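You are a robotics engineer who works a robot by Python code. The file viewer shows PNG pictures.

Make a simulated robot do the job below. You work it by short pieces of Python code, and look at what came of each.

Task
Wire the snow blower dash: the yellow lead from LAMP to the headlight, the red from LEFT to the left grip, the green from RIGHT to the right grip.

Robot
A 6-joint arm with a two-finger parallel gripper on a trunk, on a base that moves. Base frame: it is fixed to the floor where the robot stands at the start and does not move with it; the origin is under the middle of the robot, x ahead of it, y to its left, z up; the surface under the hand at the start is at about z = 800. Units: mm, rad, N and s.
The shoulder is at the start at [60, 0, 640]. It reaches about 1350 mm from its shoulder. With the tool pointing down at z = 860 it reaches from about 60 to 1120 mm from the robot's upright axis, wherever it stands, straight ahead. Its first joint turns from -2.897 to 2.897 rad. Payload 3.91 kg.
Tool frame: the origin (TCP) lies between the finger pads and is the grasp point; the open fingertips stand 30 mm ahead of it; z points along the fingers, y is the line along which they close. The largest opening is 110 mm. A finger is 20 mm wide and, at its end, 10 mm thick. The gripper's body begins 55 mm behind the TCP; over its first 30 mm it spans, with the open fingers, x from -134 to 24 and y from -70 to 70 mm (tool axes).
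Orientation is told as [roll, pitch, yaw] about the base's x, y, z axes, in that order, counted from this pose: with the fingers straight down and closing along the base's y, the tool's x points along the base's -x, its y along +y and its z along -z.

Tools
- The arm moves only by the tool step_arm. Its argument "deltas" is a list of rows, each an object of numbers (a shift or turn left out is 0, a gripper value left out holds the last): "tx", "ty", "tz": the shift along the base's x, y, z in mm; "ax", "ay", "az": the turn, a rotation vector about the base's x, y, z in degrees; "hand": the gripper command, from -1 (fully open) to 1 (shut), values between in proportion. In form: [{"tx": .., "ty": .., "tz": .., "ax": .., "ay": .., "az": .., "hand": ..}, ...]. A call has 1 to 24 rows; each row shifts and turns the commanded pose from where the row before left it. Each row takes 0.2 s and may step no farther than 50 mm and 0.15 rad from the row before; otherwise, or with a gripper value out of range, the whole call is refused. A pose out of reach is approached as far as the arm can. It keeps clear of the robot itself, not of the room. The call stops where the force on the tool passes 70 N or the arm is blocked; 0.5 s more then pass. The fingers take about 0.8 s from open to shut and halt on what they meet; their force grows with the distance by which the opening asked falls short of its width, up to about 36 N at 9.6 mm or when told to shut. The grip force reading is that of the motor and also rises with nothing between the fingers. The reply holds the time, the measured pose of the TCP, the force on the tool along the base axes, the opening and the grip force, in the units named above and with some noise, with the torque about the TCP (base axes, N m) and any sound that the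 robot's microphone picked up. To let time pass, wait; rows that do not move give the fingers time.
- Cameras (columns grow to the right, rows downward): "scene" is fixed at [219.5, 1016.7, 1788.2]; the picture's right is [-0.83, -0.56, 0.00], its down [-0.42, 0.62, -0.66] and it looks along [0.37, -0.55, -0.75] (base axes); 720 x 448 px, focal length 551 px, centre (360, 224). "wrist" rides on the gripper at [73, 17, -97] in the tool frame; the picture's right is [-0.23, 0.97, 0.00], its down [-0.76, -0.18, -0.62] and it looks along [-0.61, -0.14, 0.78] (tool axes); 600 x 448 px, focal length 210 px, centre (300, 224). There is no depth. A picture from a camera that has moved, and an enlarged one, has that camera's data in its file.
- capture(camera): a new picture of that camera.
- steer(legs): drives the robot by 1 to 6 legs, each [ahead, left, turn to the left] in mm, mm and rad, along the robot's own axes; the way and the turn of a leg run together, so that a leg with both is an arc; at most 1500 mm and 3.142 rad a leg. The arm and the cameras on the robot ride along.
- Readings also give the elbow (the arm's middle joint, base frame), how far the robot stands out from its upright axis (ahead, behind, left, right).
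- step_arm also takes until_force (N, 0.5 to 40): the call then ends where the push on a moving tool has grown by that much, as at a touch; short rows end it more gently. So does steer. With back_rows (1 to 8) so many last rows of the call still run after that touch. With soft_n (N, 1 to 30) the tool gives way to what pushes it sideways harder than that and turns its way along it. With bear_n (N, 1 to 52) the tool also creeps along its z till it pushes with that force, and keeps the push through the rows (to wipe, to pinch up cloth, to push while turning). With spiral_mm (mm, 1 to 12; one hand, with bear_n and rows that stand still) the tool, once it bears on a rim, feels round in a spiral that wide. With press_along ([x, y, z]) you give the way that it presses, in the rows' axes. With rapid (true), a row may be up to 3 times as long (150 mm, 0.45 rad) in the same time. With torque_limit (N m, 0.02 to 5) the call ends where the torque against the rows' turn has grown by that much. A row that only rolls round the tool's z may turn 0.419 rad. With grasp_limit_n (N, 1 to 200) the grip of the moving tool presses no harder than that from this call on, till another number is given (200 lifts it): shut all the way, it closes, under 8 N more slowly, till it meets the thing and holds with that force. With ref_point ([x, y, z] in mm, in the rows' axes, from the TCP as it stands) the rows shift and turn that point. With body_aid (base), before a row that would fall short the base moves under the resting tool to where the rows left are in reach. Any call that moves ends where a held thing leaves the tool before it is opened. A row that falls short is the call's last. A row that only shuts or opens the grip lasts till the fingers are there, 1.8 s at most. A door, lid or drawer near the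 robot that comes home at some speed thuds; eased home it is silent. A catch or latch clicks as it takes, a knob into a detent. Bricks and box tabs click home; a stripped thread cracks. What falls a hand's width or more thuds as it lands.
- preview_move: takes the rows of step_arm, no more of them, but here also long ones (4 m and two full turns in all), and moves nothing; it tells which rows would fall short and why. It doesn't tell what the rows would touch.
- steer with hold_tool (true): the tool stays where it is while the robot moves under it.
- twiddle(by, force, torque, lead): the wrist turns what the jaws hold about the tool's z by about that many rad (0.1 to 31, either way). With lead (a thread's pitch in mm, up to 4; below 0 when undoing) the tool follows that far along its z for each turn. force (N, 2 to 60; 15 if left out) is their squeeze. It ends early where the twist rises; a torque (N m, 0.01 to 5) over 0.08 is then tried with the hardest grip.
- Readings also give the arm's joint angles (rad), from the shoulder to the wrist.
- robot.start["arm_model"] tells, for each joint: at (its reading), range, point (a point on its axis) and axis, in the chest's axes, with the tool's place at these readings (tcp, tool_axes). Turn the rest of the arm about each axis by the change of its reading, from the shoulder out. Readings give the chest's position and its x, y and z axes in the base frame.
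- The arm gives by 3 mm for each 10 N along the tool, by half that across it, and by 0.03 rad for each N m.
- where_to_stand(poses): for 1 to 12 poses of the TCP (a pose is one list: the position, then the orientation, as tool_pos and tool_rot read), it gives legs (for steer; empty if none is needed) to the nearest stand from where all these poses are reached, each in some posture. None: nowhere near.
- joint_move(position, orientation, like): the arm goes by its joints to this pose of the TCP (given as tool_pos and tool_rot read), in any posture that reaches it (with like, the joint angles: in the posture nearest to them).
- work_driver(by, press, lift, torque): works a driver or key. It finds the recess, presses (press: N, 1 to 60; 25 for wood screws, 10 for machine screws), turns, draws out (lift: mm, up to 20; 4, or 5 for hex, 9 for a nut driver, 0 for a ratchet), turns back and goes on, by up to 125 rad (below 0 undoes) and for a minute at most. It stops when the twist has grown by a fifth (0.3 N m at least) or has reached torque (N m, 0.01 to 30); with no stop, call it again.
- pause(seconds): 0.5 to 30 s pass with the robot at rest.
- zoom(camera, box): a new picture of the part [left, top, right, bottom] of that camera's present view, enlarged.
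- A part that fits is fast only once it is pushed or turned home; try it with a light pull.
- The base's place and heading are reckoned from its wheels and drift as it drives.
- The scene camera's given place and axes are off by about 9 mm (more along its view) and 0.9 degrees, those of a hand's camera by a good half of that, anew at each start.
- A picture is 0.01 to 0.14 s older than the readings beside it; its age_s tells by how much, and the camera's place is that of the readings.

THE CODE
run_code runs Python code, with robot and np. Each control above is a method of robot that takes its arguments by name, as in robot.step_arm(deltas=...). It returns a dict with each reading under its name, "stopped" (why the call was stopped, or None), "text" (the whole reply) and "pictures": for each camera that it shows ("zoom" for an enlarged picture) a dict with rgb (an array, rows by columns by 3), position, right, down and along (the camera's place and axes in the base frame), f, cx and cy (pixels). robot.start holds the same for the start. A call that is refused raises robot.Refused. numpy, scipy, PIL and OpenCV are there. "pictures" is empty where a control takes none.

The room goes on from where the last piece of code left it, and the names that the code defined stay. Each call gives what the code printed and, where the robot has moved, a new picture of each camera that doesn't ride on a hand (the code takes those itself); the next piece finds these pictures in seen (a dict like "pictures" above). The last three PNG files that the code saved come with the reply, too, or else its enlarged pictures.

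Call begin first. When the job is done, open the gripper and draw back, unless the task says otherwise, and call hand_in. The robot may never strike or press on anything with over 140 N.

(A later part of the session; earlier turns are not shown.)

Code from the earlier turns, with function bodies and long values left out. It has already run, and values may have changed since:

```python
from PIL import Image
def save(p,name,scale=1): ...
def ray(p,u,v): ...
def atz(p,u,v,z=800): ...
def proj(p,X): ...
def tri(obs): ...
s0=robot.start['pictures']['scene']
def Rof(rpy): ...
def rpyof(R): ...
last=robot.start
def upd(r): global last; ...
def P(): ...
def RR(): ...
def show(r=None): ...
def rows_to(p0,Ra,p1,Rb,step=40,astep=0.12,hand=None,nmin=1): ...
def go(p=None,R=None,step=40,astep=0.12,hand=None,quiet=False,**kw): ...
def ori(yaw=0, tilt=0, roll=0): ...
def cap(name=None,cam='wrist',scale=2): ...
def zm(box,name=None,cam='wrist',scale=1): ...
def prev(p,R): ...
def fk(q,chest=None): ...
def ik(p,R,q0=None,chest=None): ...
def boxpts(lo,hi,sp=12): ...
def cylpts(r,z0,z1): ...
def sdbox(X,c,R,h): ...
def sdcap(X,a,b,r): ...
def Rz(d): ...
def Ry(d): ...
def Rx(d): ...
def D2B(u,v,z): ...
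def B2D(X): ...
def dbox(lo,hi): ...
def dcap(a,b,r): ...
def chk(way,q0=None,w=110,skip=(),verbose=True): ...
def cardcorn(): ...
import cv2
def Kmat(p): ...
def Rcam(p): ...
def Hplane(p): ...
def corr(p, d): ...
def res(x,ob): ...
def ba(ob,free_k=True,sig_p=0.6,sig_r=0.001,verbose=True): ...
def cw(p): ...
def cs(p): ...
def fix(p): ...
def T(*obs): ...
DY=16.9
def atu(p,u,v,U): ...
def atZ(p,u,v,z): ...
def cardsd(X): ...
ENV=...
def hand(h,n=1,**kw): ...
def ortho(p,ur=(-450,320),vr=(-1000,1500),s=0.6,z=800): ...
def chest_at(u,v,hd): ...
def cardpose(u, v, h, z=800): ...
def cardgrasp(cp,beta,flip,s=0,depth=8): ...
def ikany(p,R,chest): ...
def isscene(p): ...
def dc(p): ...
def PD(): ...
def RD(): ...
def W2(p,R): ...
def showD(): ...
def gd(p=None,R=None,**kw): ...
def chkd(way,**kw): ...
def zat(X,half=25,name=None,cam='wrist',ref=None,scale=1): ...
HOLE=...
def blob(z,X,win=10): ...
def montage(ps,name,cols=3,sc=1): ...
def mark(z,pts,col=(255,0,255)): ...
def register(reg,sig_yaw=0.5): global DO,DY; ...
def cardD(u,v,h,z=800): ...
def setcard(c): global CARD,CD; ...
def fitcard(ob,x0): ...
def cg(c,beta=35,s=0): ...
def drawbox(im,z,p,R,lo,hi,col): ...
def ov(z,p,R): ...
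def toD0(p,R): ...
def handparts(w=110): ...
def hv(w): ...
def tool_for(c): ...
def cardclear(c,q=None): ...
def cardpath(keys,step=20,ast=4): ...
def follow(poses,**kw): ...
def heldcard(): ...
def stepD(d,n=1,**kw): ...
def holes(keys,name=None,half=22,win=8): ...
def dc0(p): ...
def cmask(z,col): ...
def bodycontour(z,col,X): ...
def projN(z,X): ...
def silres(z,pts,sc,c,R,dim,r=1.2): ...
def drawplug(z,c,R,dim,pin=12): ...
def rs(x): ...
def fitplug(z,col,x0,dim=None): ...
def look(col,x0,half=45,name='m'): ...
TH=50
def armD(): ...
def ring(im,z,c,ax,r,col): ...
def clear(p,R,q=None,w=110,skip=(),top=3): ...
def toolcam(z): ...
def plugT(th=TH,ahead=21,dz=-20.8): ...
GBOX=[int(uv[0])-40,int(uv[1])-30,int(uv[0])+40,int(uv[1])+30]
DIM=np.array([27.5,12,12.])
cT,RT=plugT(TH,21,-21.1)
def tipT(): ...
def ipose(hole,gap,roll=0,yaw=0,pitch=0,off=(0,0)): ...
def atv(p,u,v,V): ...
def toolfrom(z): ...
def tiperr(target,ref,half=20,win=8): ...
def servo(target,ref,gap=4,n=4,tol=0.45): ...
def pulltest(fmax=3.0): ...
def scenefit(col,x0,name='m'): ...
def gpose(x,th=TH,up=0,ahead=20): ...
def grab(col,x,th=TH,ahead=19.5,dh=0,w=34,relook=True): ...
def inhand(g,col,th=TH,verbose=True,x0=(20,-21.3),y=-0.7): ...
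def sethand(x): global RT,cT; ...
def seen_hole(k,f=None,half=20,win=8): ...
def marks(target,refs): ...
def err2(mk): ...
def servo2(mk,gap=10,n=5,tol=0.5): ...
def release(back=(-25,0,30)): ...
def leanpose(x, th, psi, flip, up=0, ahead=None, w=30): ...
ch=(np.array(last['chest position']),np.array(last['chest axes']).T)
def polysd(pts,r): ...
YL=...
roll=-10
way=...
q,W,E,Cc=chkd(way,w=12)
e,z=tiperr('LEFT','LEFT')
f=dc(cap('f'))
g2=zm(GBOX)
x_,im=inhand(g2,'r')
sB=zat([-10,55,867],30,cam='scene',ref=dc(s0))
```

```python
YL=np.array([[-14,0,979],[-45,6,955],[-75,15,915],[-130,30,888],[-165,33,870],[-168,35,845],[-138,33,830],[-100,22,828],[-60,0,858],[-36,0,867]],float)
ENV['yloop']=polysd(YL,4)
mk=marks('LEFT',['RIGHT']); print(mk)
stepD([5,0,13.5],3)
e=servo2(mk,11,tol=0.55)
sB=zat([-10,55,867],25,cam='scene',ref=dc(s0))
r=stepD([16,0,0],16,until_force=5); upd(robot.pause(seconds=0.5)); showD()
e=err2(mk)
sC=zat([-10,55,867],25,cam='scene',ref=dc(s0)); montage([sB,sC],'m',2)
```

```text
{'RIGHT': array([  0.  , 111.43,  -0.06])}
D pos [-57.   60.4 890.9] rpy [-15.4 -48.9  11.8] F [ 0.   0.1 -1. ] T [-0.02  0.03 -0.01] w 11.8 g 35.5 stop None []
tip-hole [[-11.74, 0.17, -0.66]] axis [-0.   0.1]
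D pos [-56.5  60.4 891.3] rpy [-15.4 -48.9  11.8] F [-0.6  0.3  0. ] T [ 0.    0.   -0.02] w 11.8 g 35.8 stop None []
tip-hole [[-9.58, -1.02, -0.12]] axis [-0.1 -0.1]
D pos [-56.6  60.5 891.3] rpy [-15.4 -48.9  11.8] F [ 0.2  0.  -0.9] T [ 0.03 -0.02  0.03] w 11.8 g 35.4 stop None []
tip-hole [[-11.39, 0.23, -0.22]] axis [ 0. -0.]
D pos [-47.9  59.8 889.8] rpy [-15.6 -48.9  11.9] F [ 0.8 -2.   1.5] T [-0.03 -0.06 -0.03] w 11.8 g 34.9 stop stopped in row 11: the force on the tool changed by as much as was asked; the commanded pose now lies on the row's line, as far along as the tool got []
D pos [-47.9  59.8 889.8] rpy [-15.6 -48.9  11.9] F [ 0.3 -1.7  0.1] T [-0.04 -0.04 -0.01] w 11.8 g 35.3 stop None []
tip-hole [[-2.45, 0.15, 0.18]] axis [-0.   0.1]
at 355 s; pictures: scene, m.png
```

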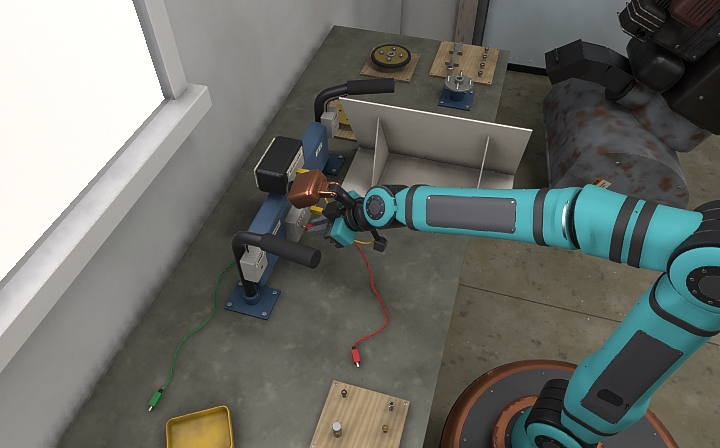

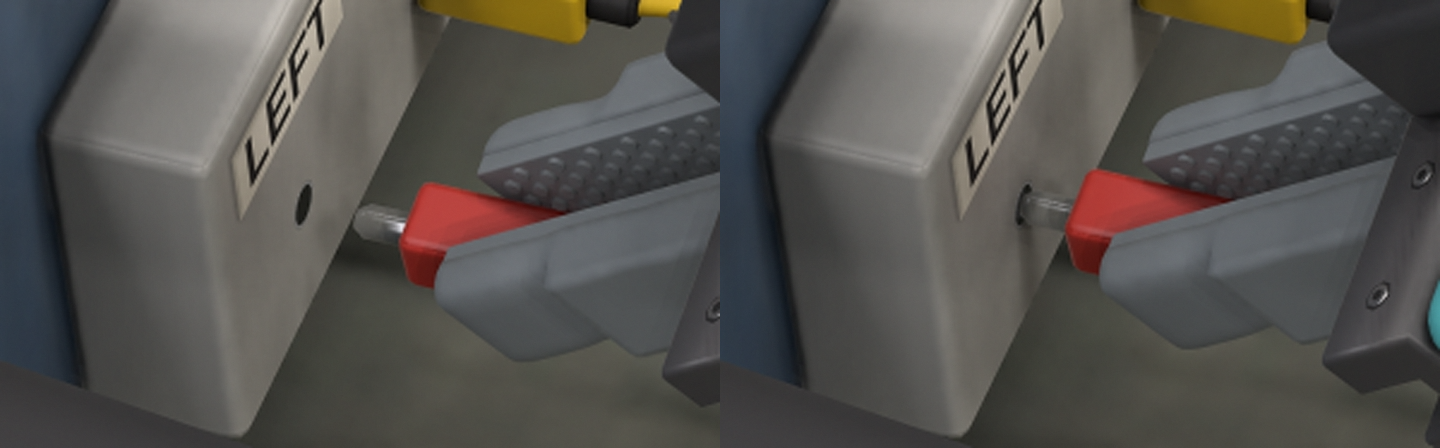

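```python
def pushhome():
    u0=PD()[0]; F=np.array(last['contact_force'])@Rz(DY)
    stepD([0.3,np.clip(F[1]*0.25,-.8,.8),np.clip(F[2]*0.2,-.6,.6)],1)
    r=stepD([8,0,0],8,until_force=10)
    if 'snap' not in r['text']:
        if PD()[0]-u0<2: print('not advancing'); return False
        r=stepD([13,0,0],13,until_force=20)
    upd(robot.pause(seconds=0.5)); showD(); return 'snap' in r['text']
ok=pushhome(); print(ok)
sC=zat([-10,55,867],25,cam='scene',ref=dc(s0)); g2=zm(GBOX); x_,im=inhand(g2,'r'); montage([sC,im],'m',2)
```

```text
D pos [-47.9  59.8 889.8] rpy [-15.6 -48.9  11.9] F [ 0.1 -1.8  0.6] T [-0.02 -0.09 -0.07] w 11.8 g 35.2 stop None []
D pos [-42.7  61.1 890.5] rpy [-15.4 -48.7  11.5] F [-0.2 -1.2  0.4] T [-0.01 -0.06 -0.02] w 11.8 g 35.6 stop stopped in row 8: the force on the tool changed by as much as was asked; the commanded pose now lies on the row's line, as far along as the tool got []
D pos [-38.3  60.9 890.7] rpy [-15.  -48.6  11.6] F [-1.4 -1.5  1.6] T [-0.03 -0.02 -0.12] w 11.8 g 35.4 stop stopped in row 12: the force on the tool changed by as much as was asked; the commanded pose now lies on the row's line, as far along as the tool got ['heard: snap']
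D pos [-38.5  61.2 890.2] rpy [-15.8 -49.2  12. ] F [-1.2 -1.8  0.3] T [-0.03 -0.   -0.09] w 11.8 g 35.5 stop None []
True
in hand [ 21.89 -21.97] 0.1 124
at 361 s; pictures: scene, m.png
```

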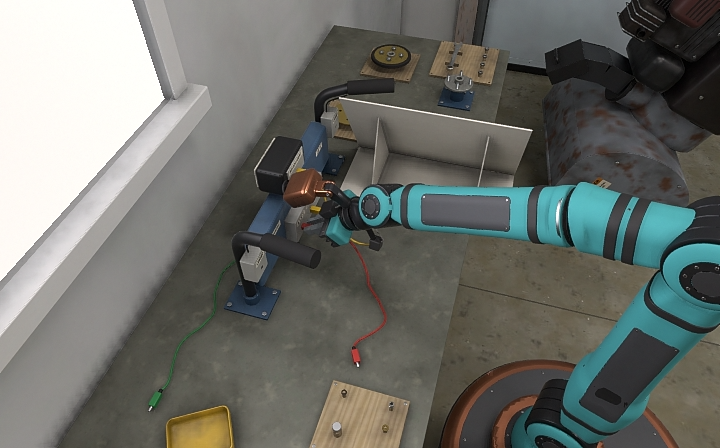

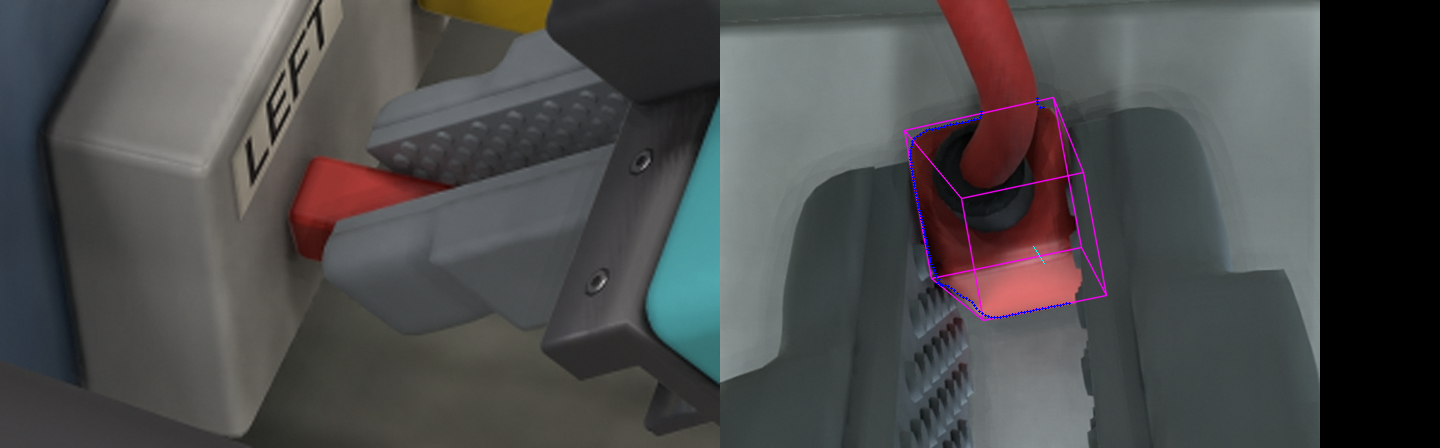

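```python
release((-22,6,30))
gd(PD()+[-45,25,40],step=12)
a=atz(dc(s0),355,354,806); RA=scenefit('r',[a[0],a[1],115])
ENV['rplug']=dbox([-38,48,860],[0,62,874])
for dh in (0,-10):
    xg=RA+[0,0,dh]
    way=[([-200,110,950],ori(20,40)),([-240,200,910],ori(90,30)),gpose(xg+[-15,0,0],35,30),gpose(xg,TH,20),gpose(xg)]
    q,W,E,Cc=chkd(way,w=34,skip=(('fing','bench'),))
sA=dc(zm([270,150,450,400],'sA',cam='scene',scale=1.5))
```

```text
pull 0.0 [-1.3 -1.4  1.2] []
  pull 0.1 [ 1.  -0.3 -2.6] []
  pull 0.1 [ 0.8 -0.7 -3.1] []
  pull -1.3 [ 4.  -0.6 -0.1] []
D pos [-39.7  60.1 891. ] rpy [-15.6 -49.   12. ] F [-4.7 -0.   0.7] T [ 0.07  0.05 -0.01] w 11.8 g 35.4 stop None []
D pos [-39.7  60.4 891.1] rpy [-15.5 -49.   11.9] F [ 0.4 -0.2  0. ] T [-0.02 -0.02 -0.02] w 32.6 g 0.1 stop None []
D pos [-60.7  66.  919.9] rpy [-15.4 -49.   11.9] F [-0.4 -0.3 -0.5] T [0.04 0.02 0.  ] w 32.6 g 0.0 stop None []
D pos [-104.9   91.6  961.4] rpy [-15.4 -48.9  12. ] F [-0.2 -0.   0.2] T [-0.   -0.01  0.  ] w 32.6 g 0.1 stop None []
scene plug [-198.09  296.64  120.9 ] 0.35
   [569. 410. 950.] q [ 0.18 -0.39  0.    2.23  0.65  0.9  -1.14] margin 0.34 err 0.1 clear [(51, 'fing', 'yloop'), (87, 'copper', 'barl'), (92, 'fing', 'rplug')]
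   [504. 484. 910.] q [ 0.02 -0.26  0.    2.17  0.5   1.43 -2.02] margin 0.34 err 0 clear [(41, 'copper', 'barl'), (108, 'body', 'barl'), (111, 'body', 'yloop')]
   [516. 571. 861.] q [-0.2  -0.09  0.    2.13  0.47  1.51 -2.35] margin 0.4 err 0 clear [(14, 'wrist', 'barl'), (30, 'fore', 'barl'), (40, 'flange', 'barl')]
   [530. 575. 847.] q [-0.14  0.01  0.    2.12  0.62  1.64 -2.44] margin 0.36 err 0 clear [(26, 'wrist', 'barl'), (40, 'copper', 'barl'), (41, 'fing', 'board')]
   [530. 575. 827.] q [-0.14  0.03  0.    2.14  0.62  1.61 -2.46] margin 0.38 err 0 clear [(17, 'cam', 'bench'), (35, 'copper', 'barl'), (38, 'fing', 'board')]
   [569. 410. 950.] q [ 0.18 -0.39  0.    2.23  0.65  0.9  -1.14] margin 0.34 err 0.1 clear [(51, 'fing', 'yloop'), (87, 'copper', 'barl'), (92, 'fing', 'rplug')]
   [504. 484. 910.] q [ 0.02 -0.26  0.    2.17  0.5   1.43 -2.02] margin 0.34 err 0 clear [(41, 'copper', 'barl'), (108, 'body', 'barl'), (111, 'body', 'yloop')]
   [513. 568. 861.] q [-0.17 -0.12  0.    2.16  0.53  1.44 -2.23] margin 0.39 err 0 clear [(32, 'wrist', 'barl'), (46, 'fing', 'board'), (48, 'fore', 'barl')]
   [528. 573. 847.] q [-0.11 -0.03  0.    2.17  0.7   1.57 -2.35] margin 0.4 err 0 clear [(25, 'copper', 'barl'), (37, 'cam', 'bench'), (42, 'fing', 'board')]
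   [528. 573. 827.] q [-0.11 -0.01  0.    2.19  0.7   1.54 -2.37] margin 0.38 err 0 clear [(17, 'cam', 'bench'), (36, 'copper', 'barl'), (42, 'fing', 'board')]
at 371 s; pictures: scene, m.png, sA.png
```

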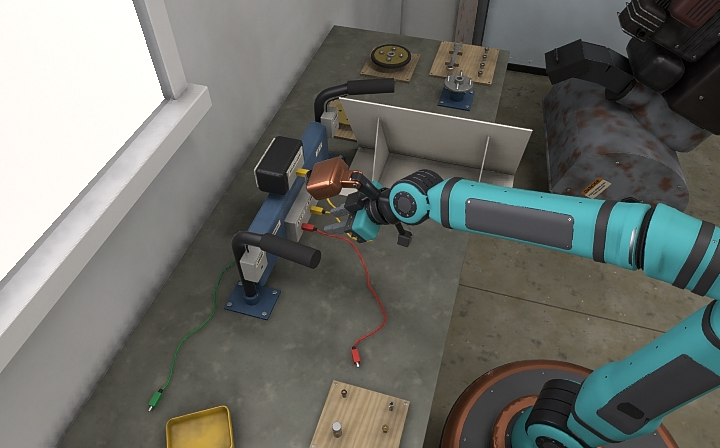

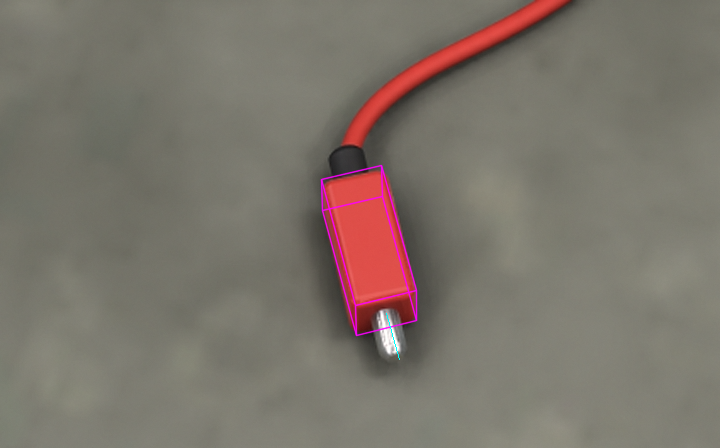

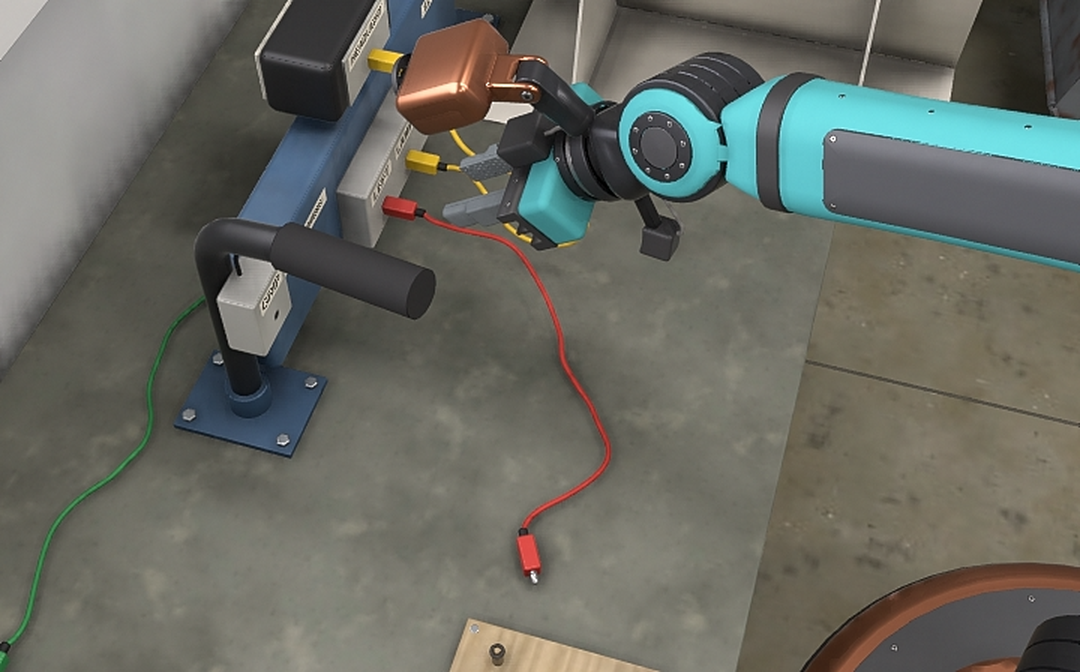

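```python
sL=zat([-10,55,867],25,cam='scene',ref=dc(s0))
xg=RA+[0,0,-10]
way=[([-200,110,950],ori(20,40)),([-240,200,910],ori(90,30)),gpose(xg+[-15,0,0],35,30)]
for wv in way: gd(*wv,step=22,astep=0.1)
RA,z=look('r',RA,45,'g')
x=grab('r',RA,ahead=21,dh=-9)
if x is not None:
    stepD([0,0,12],3); upd(robot.pause(seconds=0.5)); g1b=zm(GBOX); xb_,im=inhand(g1b,'r'); sethand(xb_)
    sB=zat(PD()+RD()@cT,30,cam='scene',ref=dc(s0))
    montage([im,drawplug(sB,PD()+RD()@cT,RD()@RT,DIM,10),sL],'m',3)
```

```text
D pos [-201.4  110.1  949.8] rpy [ -0.5 -40.2  20. ] F [-0.5  0.3  0.1] T [0.02 0.03 0.  ] w 32.6 g 0.2 stop None []
D pos [-239.9  201.6  909. ] rpy [  0.2 -29.7  89.8] F [-0.4 -0.1  0.3] T [-0.02 -0.03  0.  ] w 32.6 g 0.1 stop None []
D pos [-203.6  276.8  862.6] rpy [  0.2 -35.  111.1] F [0.5 0.9 0.2] T [0.01 0.01 0.02] w 32.6 g 0.0 stop None []
plug [-195.83  295.63  118.81] fit 0.1
D pos [-190.   275.   845.8] rpy [ -0.5 -50.  110.1] F [0.4 0.1 0.1] T [ 0.03 -0.01 -0.03] w 34.4 g 0.1 stop None []
plug [-194.58  292.06  117.52] fit 0.17
D pos [-188.2  275.4  833.2] rpy [  0.5 -50.  108.6] F [-0.6  0.3 -0.9] T [-0.04 -0.01 -0.02] w 34.4 g 0.1 stop None []
D pos [-189.   273.6  832.6] rpy [  0.5 -50.  108.6] F [ 0.3 -0.4 -0.2] T [ 0.02  0.02 -0.03] w 34.4 g 0.0 stop None []
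D pos [-190.   274.   828.6] rpy [  0.3 -50.1 108.6] F [ 0.1 -0.3 -0.2] T [ 0.01 -0.    0.03] w 34.4 g 0.1 stop stopped in row 7: the force on the tool changed by as much as was asked; the commanded pose now lies on the row's line, as far along as the tool got []
D pos [-189.1  273.7  828.2] rpy [  0.6 -50.1 108.6] F [-0.6  0.7  0.2] T [0.03 0.01 0.02] w 34.4 g 0.0 stop None []
D pos [-189.7  274.6  828.5] rpy [  0.5 -50.2 108.5] F [ 0.2 -0.5 -0.6] T [0.03 0.01 0.  ] w 12.0 g 35.1 stop None []
D pos [-189.   273.6  840.8] rpy [  0.6 -50.2 108.5] F [ 0.1 -0.4  0. ] T [-0.04  0.01  0.  ] w 12.0 g 35.5 stop None []
in hand [ 26.82 -21.66] 0.06 111
at 386 s; pictures: scene, g.png
```

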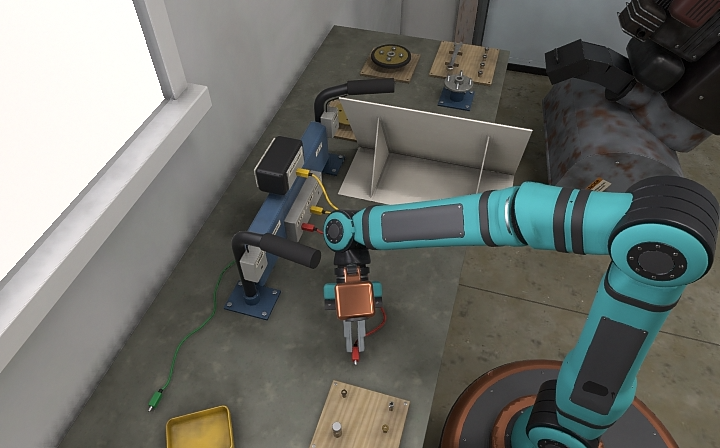

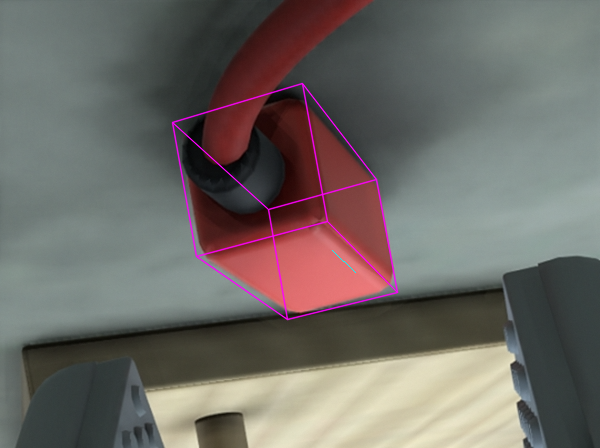

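View /workdir/runs/start0/m.png

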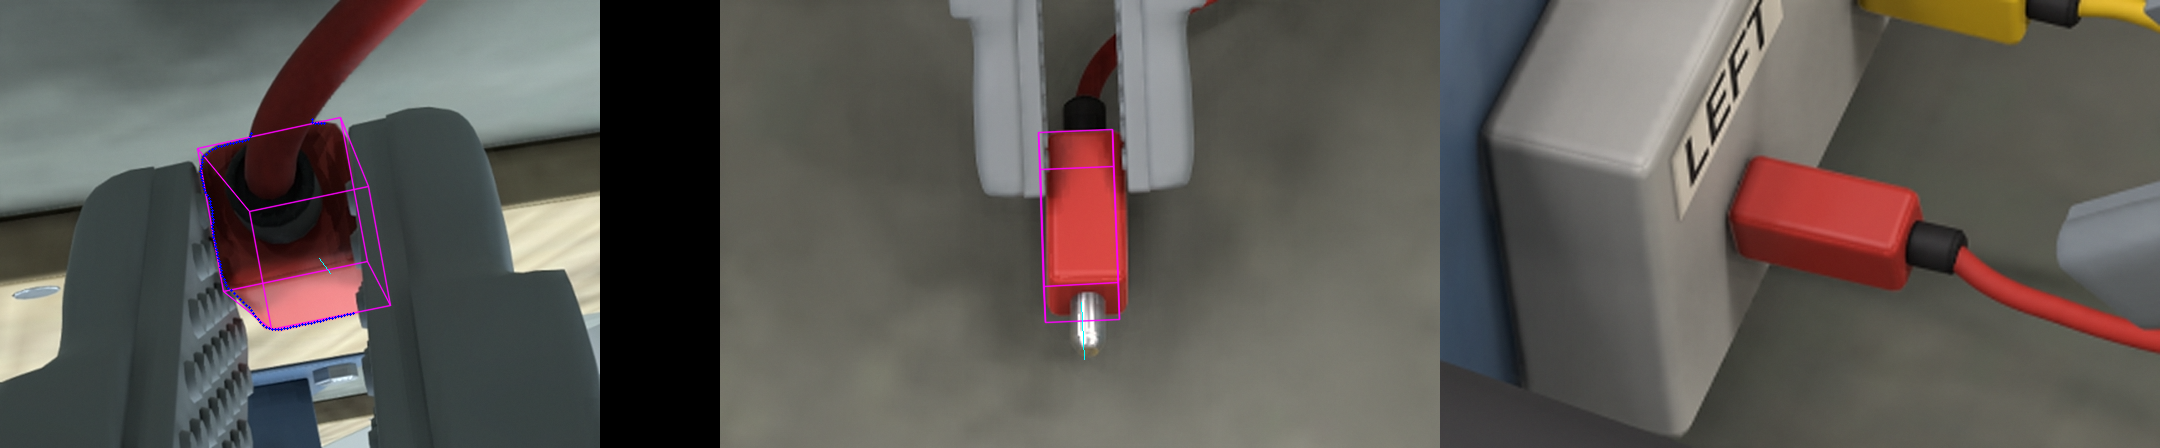

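```python
for roll in (25,35,45,55,-60,-80):
    o=ikany(*W2(*ipose('GL',-10,roll)),ch)
    print(roll,o,clear(*W2(*ipose('GL',-10,roll)),o[0],12,skip=(('fing','gl'),)),clear(*W2(*ipose('GL',60,roll)),o[0],12))
roll=42
way=[([-215,235,865],ori(100,50)),([-240,170,900],ori(60,50)),ipose('GL',190,20,20,off=(-80,0)),ipose('GL',130,roll,0,off=(-15,0)),ipose('GL',50,roll,off=(0,0)),ipose('GL',16,roll,off=(9,-8))]
q,W,E,Cc=chkd(way,w=12); chkd([ipose('GL',-10,roll)],q0=q,w=12,skip=(('fing','gl'),))
```

```text
25 (array([-0.16, -0.18,  0.  ,  2.14,  0.95,  0.49, -0.64]), 0.43) [(-7, 'body', 'barl'), (20, 'copper', 'barl'), (20, 'flange', 'barl')] [(13, 'body', 'barl'), (28, 'copper', 'barl'), (50, 'wrist', 'barl')]
35 (array([-0.11, -0.17,  0.  ,  2.15,  1.17,  0.59, -0.75]), 0.42) [(4, 'body', 'barl'), (26, 'fing', 'dash'), (36, 'flange', 'barl')] [(21, 'body', 'barl'), (48, 'copper', 'barl'), (61, 'fing', 'barl')]
45 (array([-0.06, -0.15,  0.  ,  2.17,  1.35,  0.69, -0.79]), 0.4) [(18, 'body', 'barl'), (26, 'copper', 'lamp'), (26, 'fing', 'dash')] [(35, 'body', 'barl'), (67, 'fing', 'barl'), (68, 'copper', 'barl')]
55 (array([-0.03, -0.13,  0.  ,  2.19,  1.5 ,  0.8 , -0.81]), 0.38) [(15, 'copper', 'lamp'), (26, 'fing', 'dash'), (30, 'body', 'barl')] [(49, 'body', 'barl'), (70, 'copper', 'yloop'), (71, 'fing', 'barl')]
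-60 (array([-0.58, -0.12,  0.  ,  2.2 , -1.58,  0.84,  0.82]), 0.36) [(6, 'body', 'barl'), (25, 'flange', 'barl'), (30, 'fing', 'dash')] [(15, 'body', 'barl'), (39, 'copper', 'barl'), (54, 'fing', 'barl')]
-80 (array([-0.61, -0.07,  0.  ,  2.25, -1.83,  1.05,  0.79]), 0.31) [(29, 'body', 'barl'), (34, 'fing', 'dash'), (38, 'fing', 'postl')] [(38, 'body', 'barl'), (41, 'body', 'board'), (46, 'wrist', 'board')]
   [517. 525. 865.] q [ 0.02 -0.1   0.    2.21  0.74  1.56 -2.28] margin 0.36 err 0 clear [(22, 'fing', 'bench'), (27, 'copper', 'barl'), (38, 'cam', 'bench')]
   [513. 455. 900.] q [ 0.25 -0.31  0.    2.31  0.91  1.32 -1.93] margin 0.26 err 0 clear [(43, 'fing', 'bench'), (54, 'copper', 'barl'), (59, 'cam', 'bench')]
   [542. 417. 951.] q [ 0.32 -0.39  0.    2.28  0.99  1.12 -1.21] margin 0.26 err 0 clear [(79, 'fing', 'bench'), (86, 'body', 'yloop'), (94, 'cam', 'bench')]
   [572. 504. 947.] q [ 0.07 -0.4   0.    2.35  1.23  0.8  -0.76] margin 0.22 err 0 clear [(86, 'body', 'barl'), (92, 'fing', 'barl'), (93, 'copper', 'barl')]
   [644. 542. 947.] q [-0.04 -0.26  0.    2.25  1.28  0.7  -0.77] margin 0.24 err 0 clear [(28, 'body', 'barl'), (60, 'copper', 'barl'), (63, 'fing', 'barl')]
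   [674. 561. 939.] q [-0.08 -0.2   0.    2.21  1.32  0.66 -0.8 ] margin 0.33 err 0 clear [(17, 'body', 'barl'), (38, 'fing', 'gl'), (44, 'copper', 'barl')]
   [701. 560. 947.] q [-0.07 -0.16  0.    2.16  1.3   0.66 -0.78] margin 0.38 err 0 clear [(14, 'body', 'barl'), (26, 'fing', 'dash'), (30, 'copper', 'lamp')]
at 386 s; pictures: none, as the robot has not moved
```

```python
roll=48
def sight(roll,a=12,b=2): r_=np.radians(roll); return (a*np.sin(r_)+b*np.cos(r_),-a*np.cos(r_)+b*np.sin(r_))
way=[([-215,235,865],ori(100,50)),([-240,170,900],ori(60,50)),ipose('GL',190,20,20,off=(-80,0)),ipose('GL',130,roll,0,off=(-15,0)),ipose('GL',50,roll,off=(0,-3)),ipose('GL',16,roll,off=sight(roll))]
q,W,E,Cc=chkd(way,w=12)
for wv in way: gd(*wv,step=14,astep=0.06)
e,z=tiperr('GL','GL'); f=dc(cap('f')); g2=zm(GBOX); x_,im=inhand(g2,'r',x0=xb_)
sB=zat([-10,228,950],50,cam='scene',ref=dc(s0))
montage([mark(z,[HOLE['GL']]),im,sB],'m',2)
```

```text
[517. 525. 865.] q [ 0.02 -0.1   0.    2.21  0.74  1.56 -2.28] margin 0.36 err 0 clear [(22, 'fing', 'bench'), (27, 'copper', 'barl'), (38, 'cam', 'bench')]
   [513. 455. 900.] q [ 0.25 -0.31  0.    2.31  0.91  1.32 -1.93] margin 0.26 err 0 clear [(43, 'fing', 'bench'), (54, 'copper', 'barl'), (59, 'cam', 'bench')]
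   [542. 417. 951.] q [ 0.32 -0.39  0.    2.28  0.99  1.12 -1.21] margin 0.26 err 0 clear [(79, 'fing', 'bench'), (86, 'body', 'yloop'), (94, 'cam', 'bench')]
   [573. 503. 945.] q [ 0.1  -0.38  0.    2.36  1.32  0.87 -0.77] margin 0.21 err 0 clear [(92, 'body', 'barl'), (94, 'fing', 'barl'), (105, 'copper', 'barl')]
   [645. 541. 942.] q [-0.01 -0.25  0.    2.26  1.38  0.76 -0.8 ] margin 0.23 err 0 clear [(38, 'body', 'barl'), (69, 'fing', 'barl'), (70, 'copper', 'lamp')]
   [674. 561. 939.] q [-0.06 -0.19  0.    2.22  1.41  0.72 -0.81] margin 0.32 err 0 clear [(24, 'body', 'barl'), (38, 'fing', 'gl'), (46, 'copper', 'lamp')]
D pos [-211.4  236.2  864.5] rpy [ -0.2 -50.  100.4] F [ 0.1  0.7 -0.5] T [ 0.    0.   -0.03] w 12.0 g 34.8 stop None []
D pos [-242.7  168.7  899.9] rpy [  0.2 -50.   59.9] F [-0.2 -0.3 -0.2] T [ 0.01 -0.03 -0.02] w 12.0 g 35.5 stop None []
D pos [-224.2  123.1  951.6] rpy [ 28.6 -46.2  -2. ] F [-0.2 -0.4  0.4] T [ 0.01  0.02 -0.01] w 11.9 g 35.6 stop None []
D pos [-167.9  200.2  943.1] rpy [ 60.6 -30.8 -41.6] F [0.1 0.1 0. ] T [-0.01  0.03  0.  ] w 12.0 g 34.8 stop None []
D pos [-89.4 211.4 943.7] rpy [ 59.5 -30.8 -41. ] F [0.9 0.  0.1] T [-0.02 -0.04  0.  ] w 11.9 g 34.8 stop None []
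D pos [-53.6 223.5 939.2] rpy [ 59.9 -31.1 -41.8] F [0.1 0.7 0.2] T [0. 0. 0.] w 11.9 g 35.3 stop None []
Traceback (most recent call last):
  File "code88", line 7, in <module>
    e,z=tiperr('GL','GL'); f=dc(cap('f')); g2=zm(GBOX); x_,im=inhand(g2,'r',x0=xb_)
        ~~~~~~^^^^^^^^^^^
  File "code51", line 6, in tiperr
    p,R=toolfrom(z); tip=p+R@tipT(); o,d=ray(z,b[0],b[1]); H=o+d*(HOLE[ref][0]-o[0])/d[0]
                                               ~^^^
TypeError: 'NoneType' object is not subscriptable
at 399 s; pictures: scene, 565_zoom.png
```

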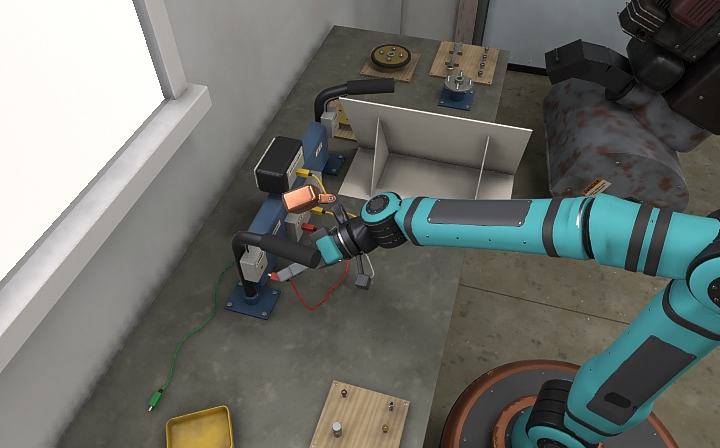

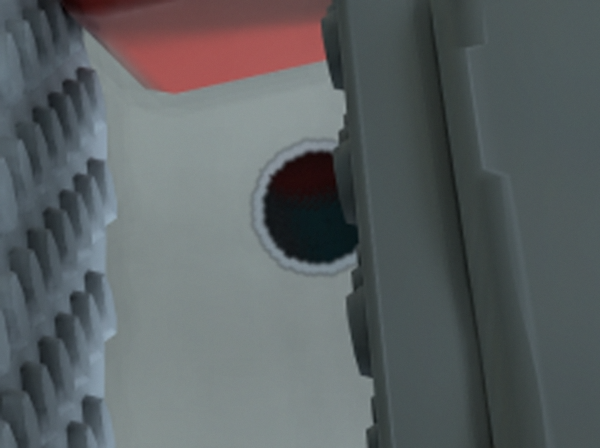

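```python
stepD([0,2.7,3.0],2)
e,z=tiperr('GL','GL'); f=dc(cap('f')); g2=zm(GBOX); x_,im=inhand(g2,'r',x0=xb_)
sB=zat([-10,228,950],50,cam='scene',ref=dc(s0))
montage([mark(z,[HOLE['GL']]),im,sB],'m',2)
```

```text
D pos [-53.  225.8 941.9] rpy [ 59.9 -31.  -41.8] F [ 0.4  0.2 -0.4] T [ 0.01 -0.01 -0.04] w 11.9 g 34.4 stop None []
tip-hole [-14.9   11.31  -4.39] hole seen [0.   1.65 0.44] dia 6.4 axis deg [-0.2  0.1]
in hand [ 27.45 -21.81] 0.11 88
at 400 s; pictures: scene, f.png, m.png
```

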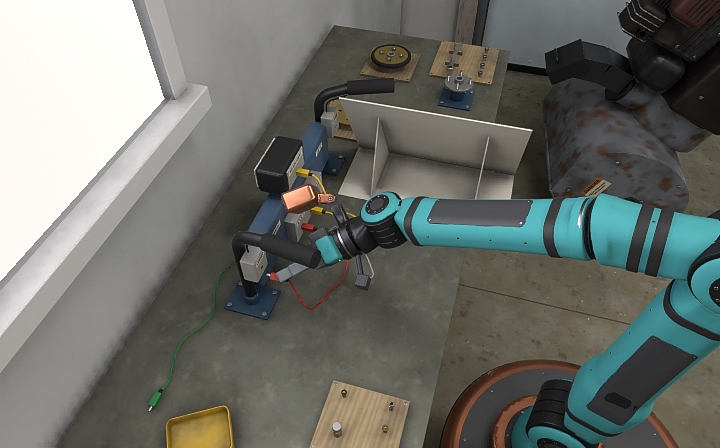

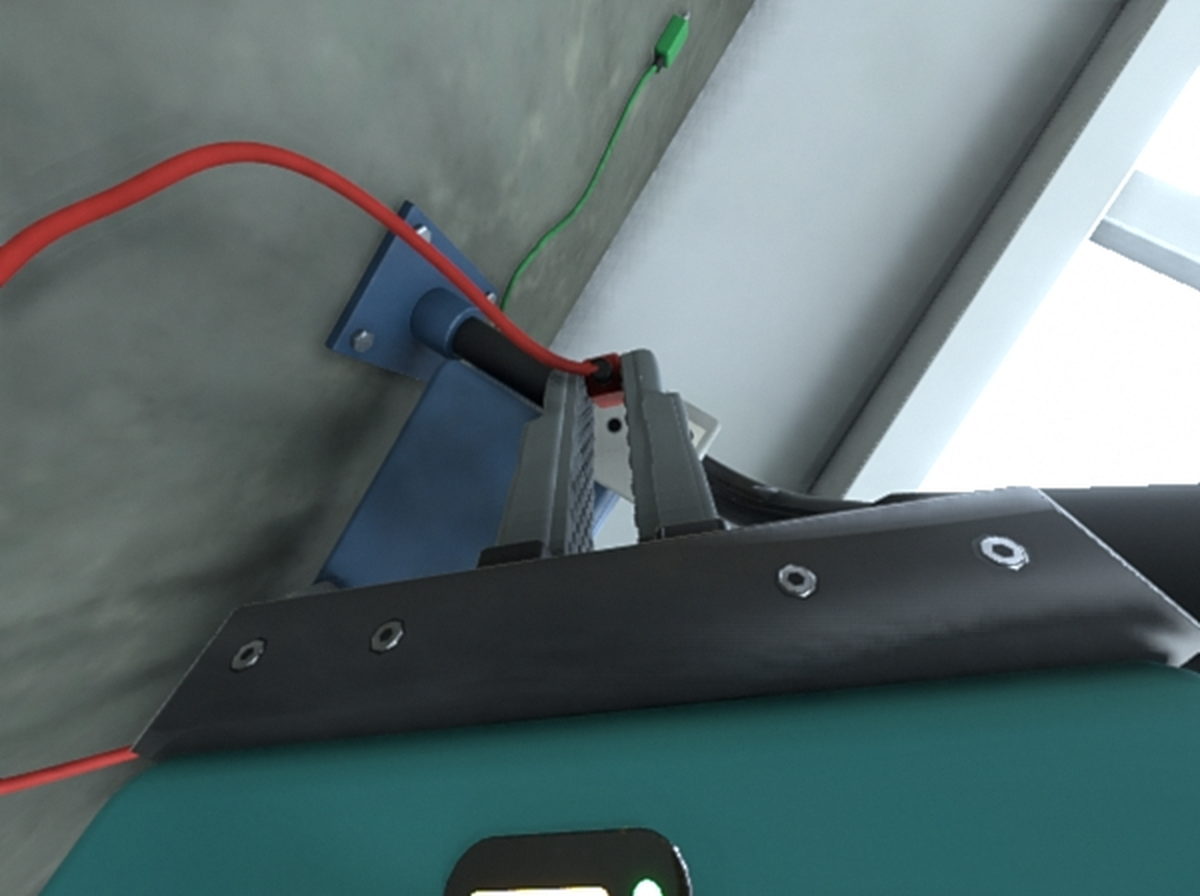

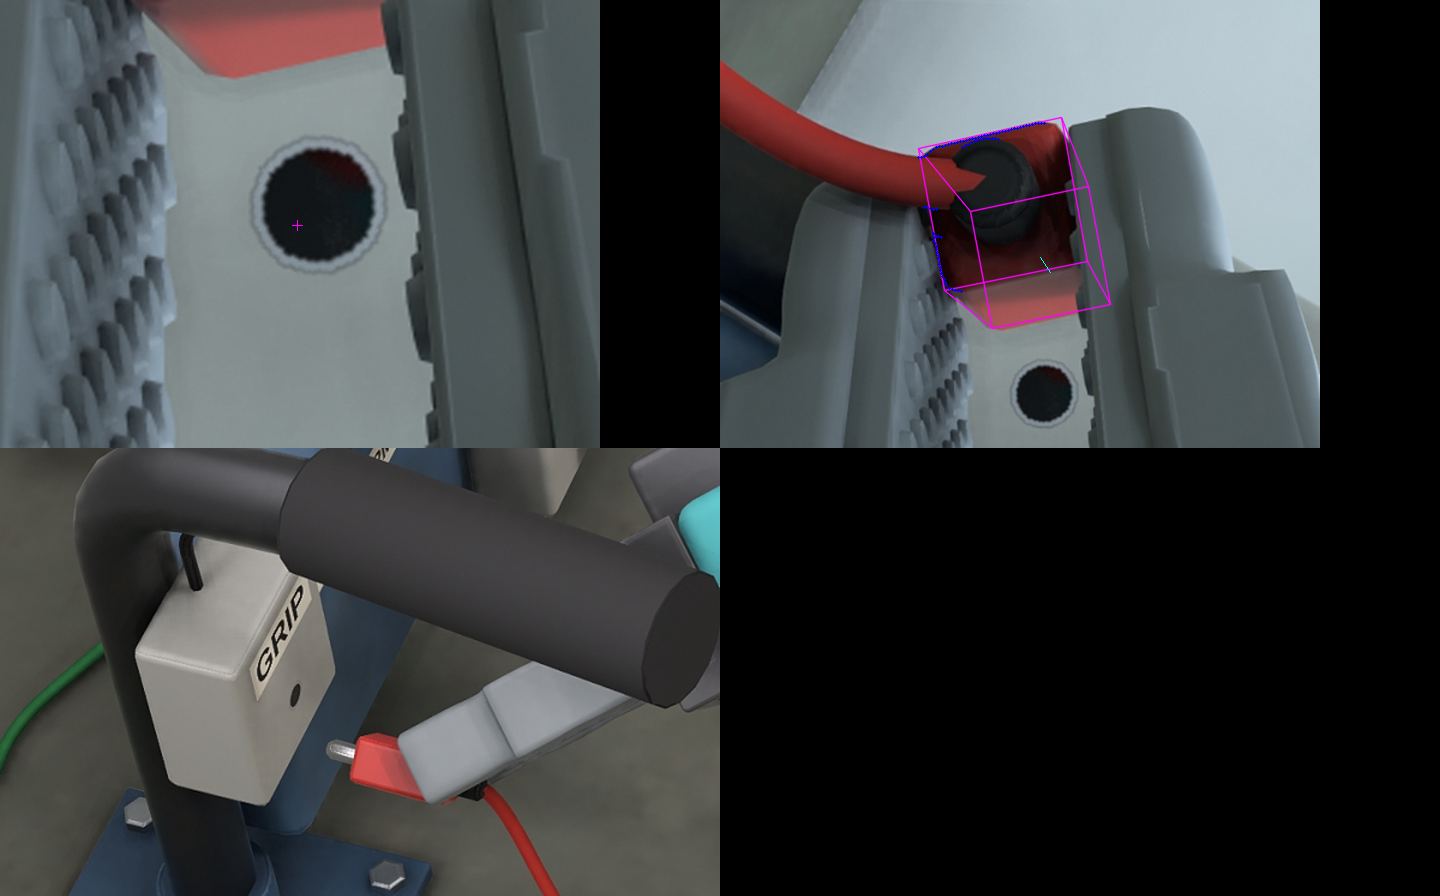

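```python
def est():
    z=dc(cap()); p,R=toolfrom(z); return 0.5*(p+R@tipT()+PD()+RD()@tipT())
def align(e,gap=10,n=4,tol=0.55):
    H=est()-e
    for i in range(n):
        d=est()-H; print('  tip-hole',d.round(2))
        if i and np.linalg.norm(d[1:])<tol: break
        k=1 if i==0 else 0.75
        stepD([(-gap-d[0])*k,-d[1]*k,-d[2]*k],3 if i==0 else 1); upd(robot.pause(seconds=0.5))
    return H
H=align(e,10)
sB=zat([5,228.5,930],22,cam='scene',ref=dc(s0))
b=blob(sB,HOLE['GL'],6); off=np.array(b[:2])-proj(sB,HOLE['GL'])
im=np.array(sB['rgb']).copy(); a0,a1=[tuple((proj(sB,np.array(HOLE['GL'])+[d,0,0])+off).astype(int)) for d in(0,-60)]; cv2.line(im,a0,a1,(0,255,255),1)
Image.fromarray(im).save('m.png')
```

```text
tip-hole [-14.9   11.31  -4.39]
D pos [-49.2 215.  947.5] rpy [ 59.9 -31.  -41.8] F [-1.   0.  -0.7] T [-0.03 -0.01 -0.01] w 11.9 g 35.3 stop None []
  tip-hole [-11.15   0.04   0.77]
D pos [-47.4 214.3 946.3] rpy [ 59.9 -31.  -41.8] F [ 0.4  0.4 -0.1] T [-0.02  0.04 -0.01] w 11.9 g 35.4 stop None []
  tip-hole [-9.86 -0.63  0.12]
D pos [-47.5 214.4 946.3] rpy [ 59.9 -31.  -41.8] F [-0.2  0.2  0.8] T [0. 0. 0.] w 11.9 g 35.1 stop None []
  tip-hole [-9.86 -0.63  0.12]
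D pos [-47.1 214.6 944.5] rpy [ 59.9 -31.  -41.8] F [-0.3  0.2 -0.5] T [ 0.02  0.02 -0.01] w 11.9 g 34.6 stop None []
at 405 s; pictures: scene, m.png
```

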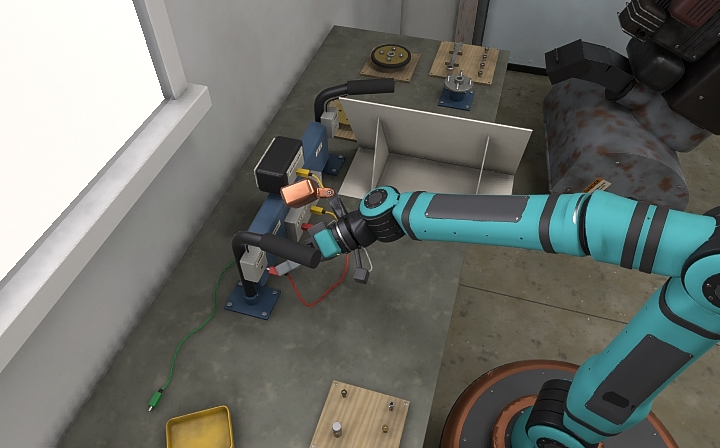

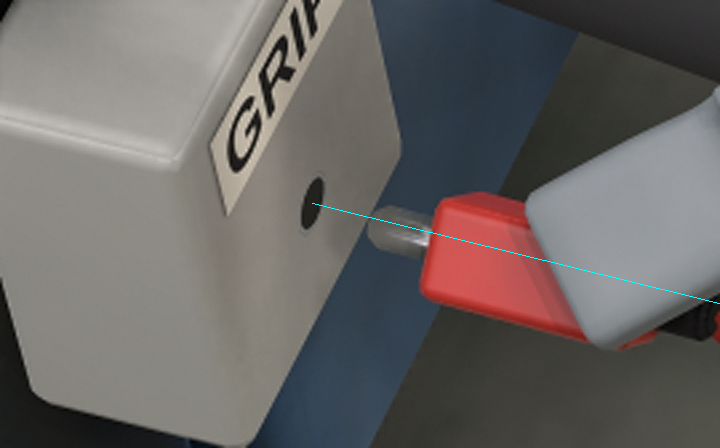

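```python
stepD([1,-0.3,0.7],1)
r=stepD([15,0,0],15,until_force=5); upd(robot.pause(seconds=0.5)); showD(); print(est()-H)
sC=zat([5,228.5,930],22,cam='scene',ref=dc(s0)); g2=zm(GBOX); x_,im=inhand(g2,'r',x0=xb_); montage([sC,im],'m',2)
```

```text
D pos [-46.5 215.1 946.2] rpy [ 59.9 -31.  -41.8] F [ 0.4 -0.4  0.5] T [ 0.03 -0.01  0.05] w 11.9 g 35.0 stop None []
D pos [-35.9 214.2 947. ] rpy [ 60.2 -31.  -41.8] F [1.  1.8 1.5] T [ 0.06 -0.06  0.09] w 11.9 g 35.5 stop stopped in row 14: the force on the tool changed by as much as was asked; the commanded pose now lies on the row's line, as far along as the tool got []
D pos [-35.9 214.2 947. ] rpy [ 60.2 -31.1 -41.8] F [1.9 1.6 0.4] T [ 0.05 -0.09  0.05] w 11.9 g 35.3 stop None []
[ 2.26 -0.01  0.86]
in hand [ 25.43 -21.31] 0.12 62
at 409 s; pictures: scene, m.png
```

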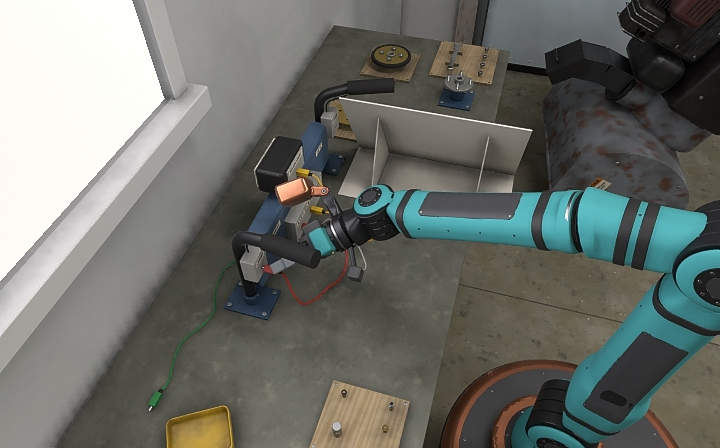

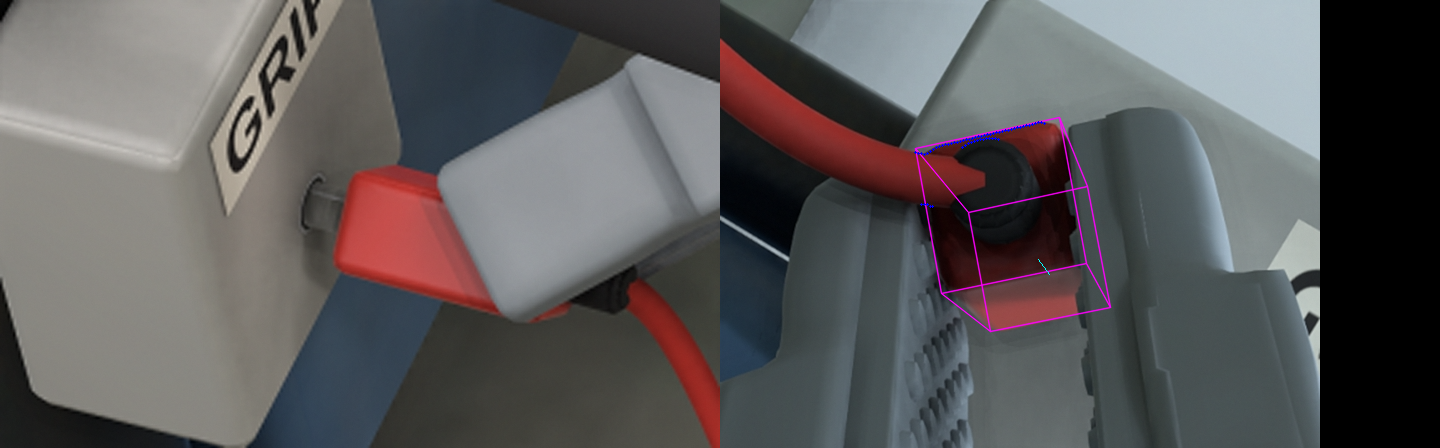

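```python
stepD([0.3,0.4,0.2],1)
r=stepD([14,0,0],14,until_force=20); upd(robot.pause(seconds=0.5)); showD()
sC=zat([5,228.5,930],22,cam='scene',ref=dc(s0)); g2=zm(GBOX); x_,im=inhand(g2,'r',x0=xb_); montage([sC,im],'m',2)
```

```text
D pos [-35.9 214.2 947. ] rpy [ 60.2 -31.1 -41.9] F [1.3 0.2 1.2] T [ 0.04 -0.13 -0.03] w 11.9 g 34.8 stop None []
D pos [-29.8 213.6 947.7] rpy [ 59.8 -31.  -41.4] F [-3.7 -1.9  0. ] T [-0.    0.06  0.07] w 11.9 g 35.5 stop stopped in row 13: the force on the tool changed by as much as was asked; the commanded pose now lies on the row's line, as far along as the tool got ['heard: snap']
D pos [-29.7 213.7 947.7] rpy [ 59.8 -31.  -41.4] F [-2.6 -1.8 -0.8] T [0.02 0.02 0.03] w 11.9 g 35.4 stop None []
in hand [ 27.26 -21.8 ] 0.1 92
at 413 s; pictures: scene, m.png
```

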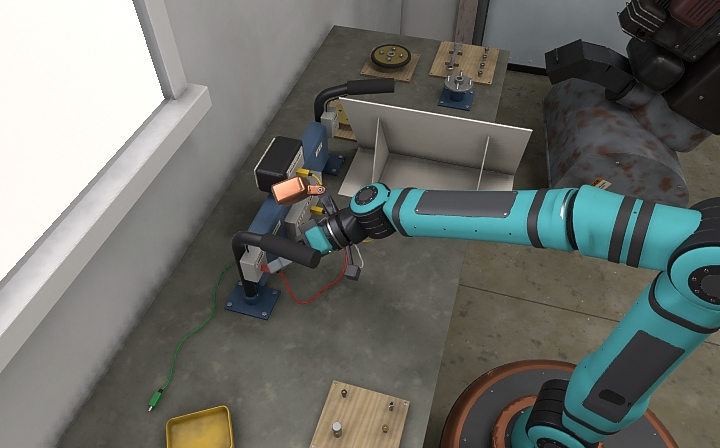

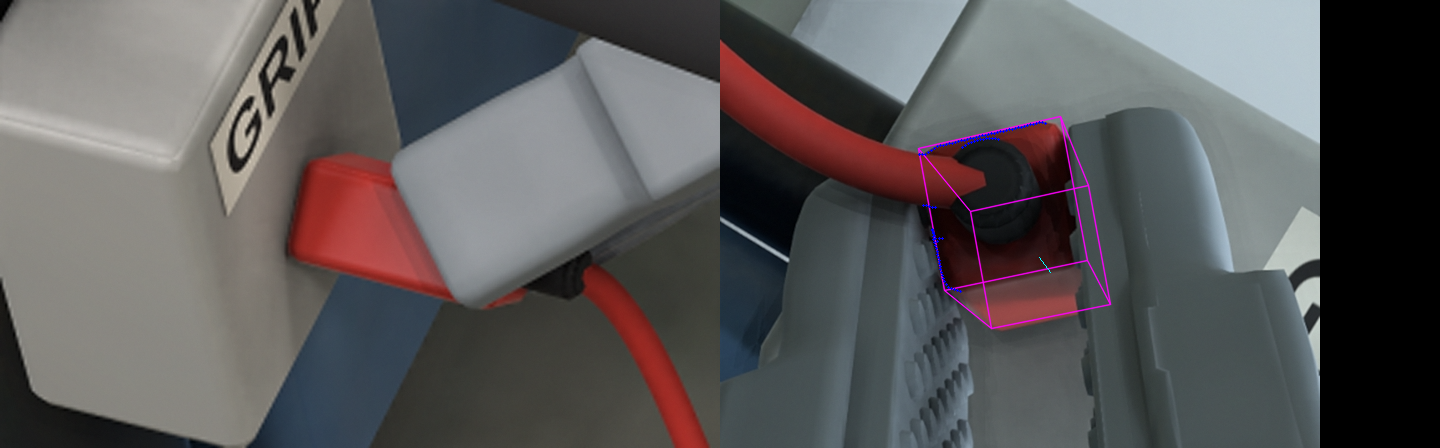

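```python
Rr=RD(); p0=PD()
way=[(p0+[-22,-22,16],Rr),(p0+[-120,-60,35],Rr),([-220,150,1060],ori(0,35))]
q,W,E,Cc=chkd(way,w=32)
release((-22,-22,16))
for wv in way[1:]: gd(*wv,step=20,astep=0.08)
sC=zat([0,228.5,930],25,cam='scene',ref=dc(s0)); f=dc(cap('f')); save(sC,'m.png')
```

```text
[686. 532. 964.] q [ 0.01 -0.18  0.    2.17  1.34  0.79 -0.76] margin 0.39 err 0 clear [(22, 'copper', 'lamp'), (24, 'fing', 'gl'), (27, 'body', 'barl')]
   [604. 466. 983.] q [ 0.18 -0.33  0.    2.25  1.26  0.96 -0.74] margin 0.31 err 0 clear [(43, 'body', 'barl'), (49, 'copper', 'lamp'), (51, 'fing', 'barl')]
   [ 538.  442. 1060.] q [-0.04 -0.48  0.    2.06  0.18  0.97 -0.32] margin 0.34 err 0 clear [(79, 'fing', 'barl'), (109, 'body', 'barl'), (134, 'fing', 'yloop')]
  pull 0.0 [-2.1 -1.1  0.1] []
  pull -0.1 [ 0.2 -2.1 -2.7] []
  pull -0.1 [ 4.  -2.  -3.3] []
D pos [-29.8 213.7 947.7] rpy [ 59.9 -30.9 -41.5] F [-4.8 -1.  -1. ] T [-0.03  0.09  0.03] w 11.9 g 35.2 stop None []
D pos [-29.3 213.9 947.6] rpy [ 59.9 -30.8 -41.4] F [ 0.1 -0.1 -0.6] T [-0.02  0.01  0.03] w 32.1 g 0.0 stop None []
D pos [-49.7 193.2 963.4] rpy [ 60.4 -31.  -42.2] F [ 0.3  0.5 -0.6] T [ 0.02 -0.02  0.  ] w 32.1 g 0.1 stop None []
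D pos [-151.5  154.4  981.4] rpy [ 59.8 -31.2 -41.2] F [-0.2  0.3 -0.1] T [-0.   -0.04  0.  ] w 32.1 g 0.0 stop None []
D pos [-219.1  149.4 1058.9] rpy [ -0.  -34.7  -0.2] F [ 0.6 -0.8  0.5] T [ 0.04  0.02 -0.01] w 32.1 g 0.1 stop None []
at 424 s; pictures: scene, f.png, m.png
```

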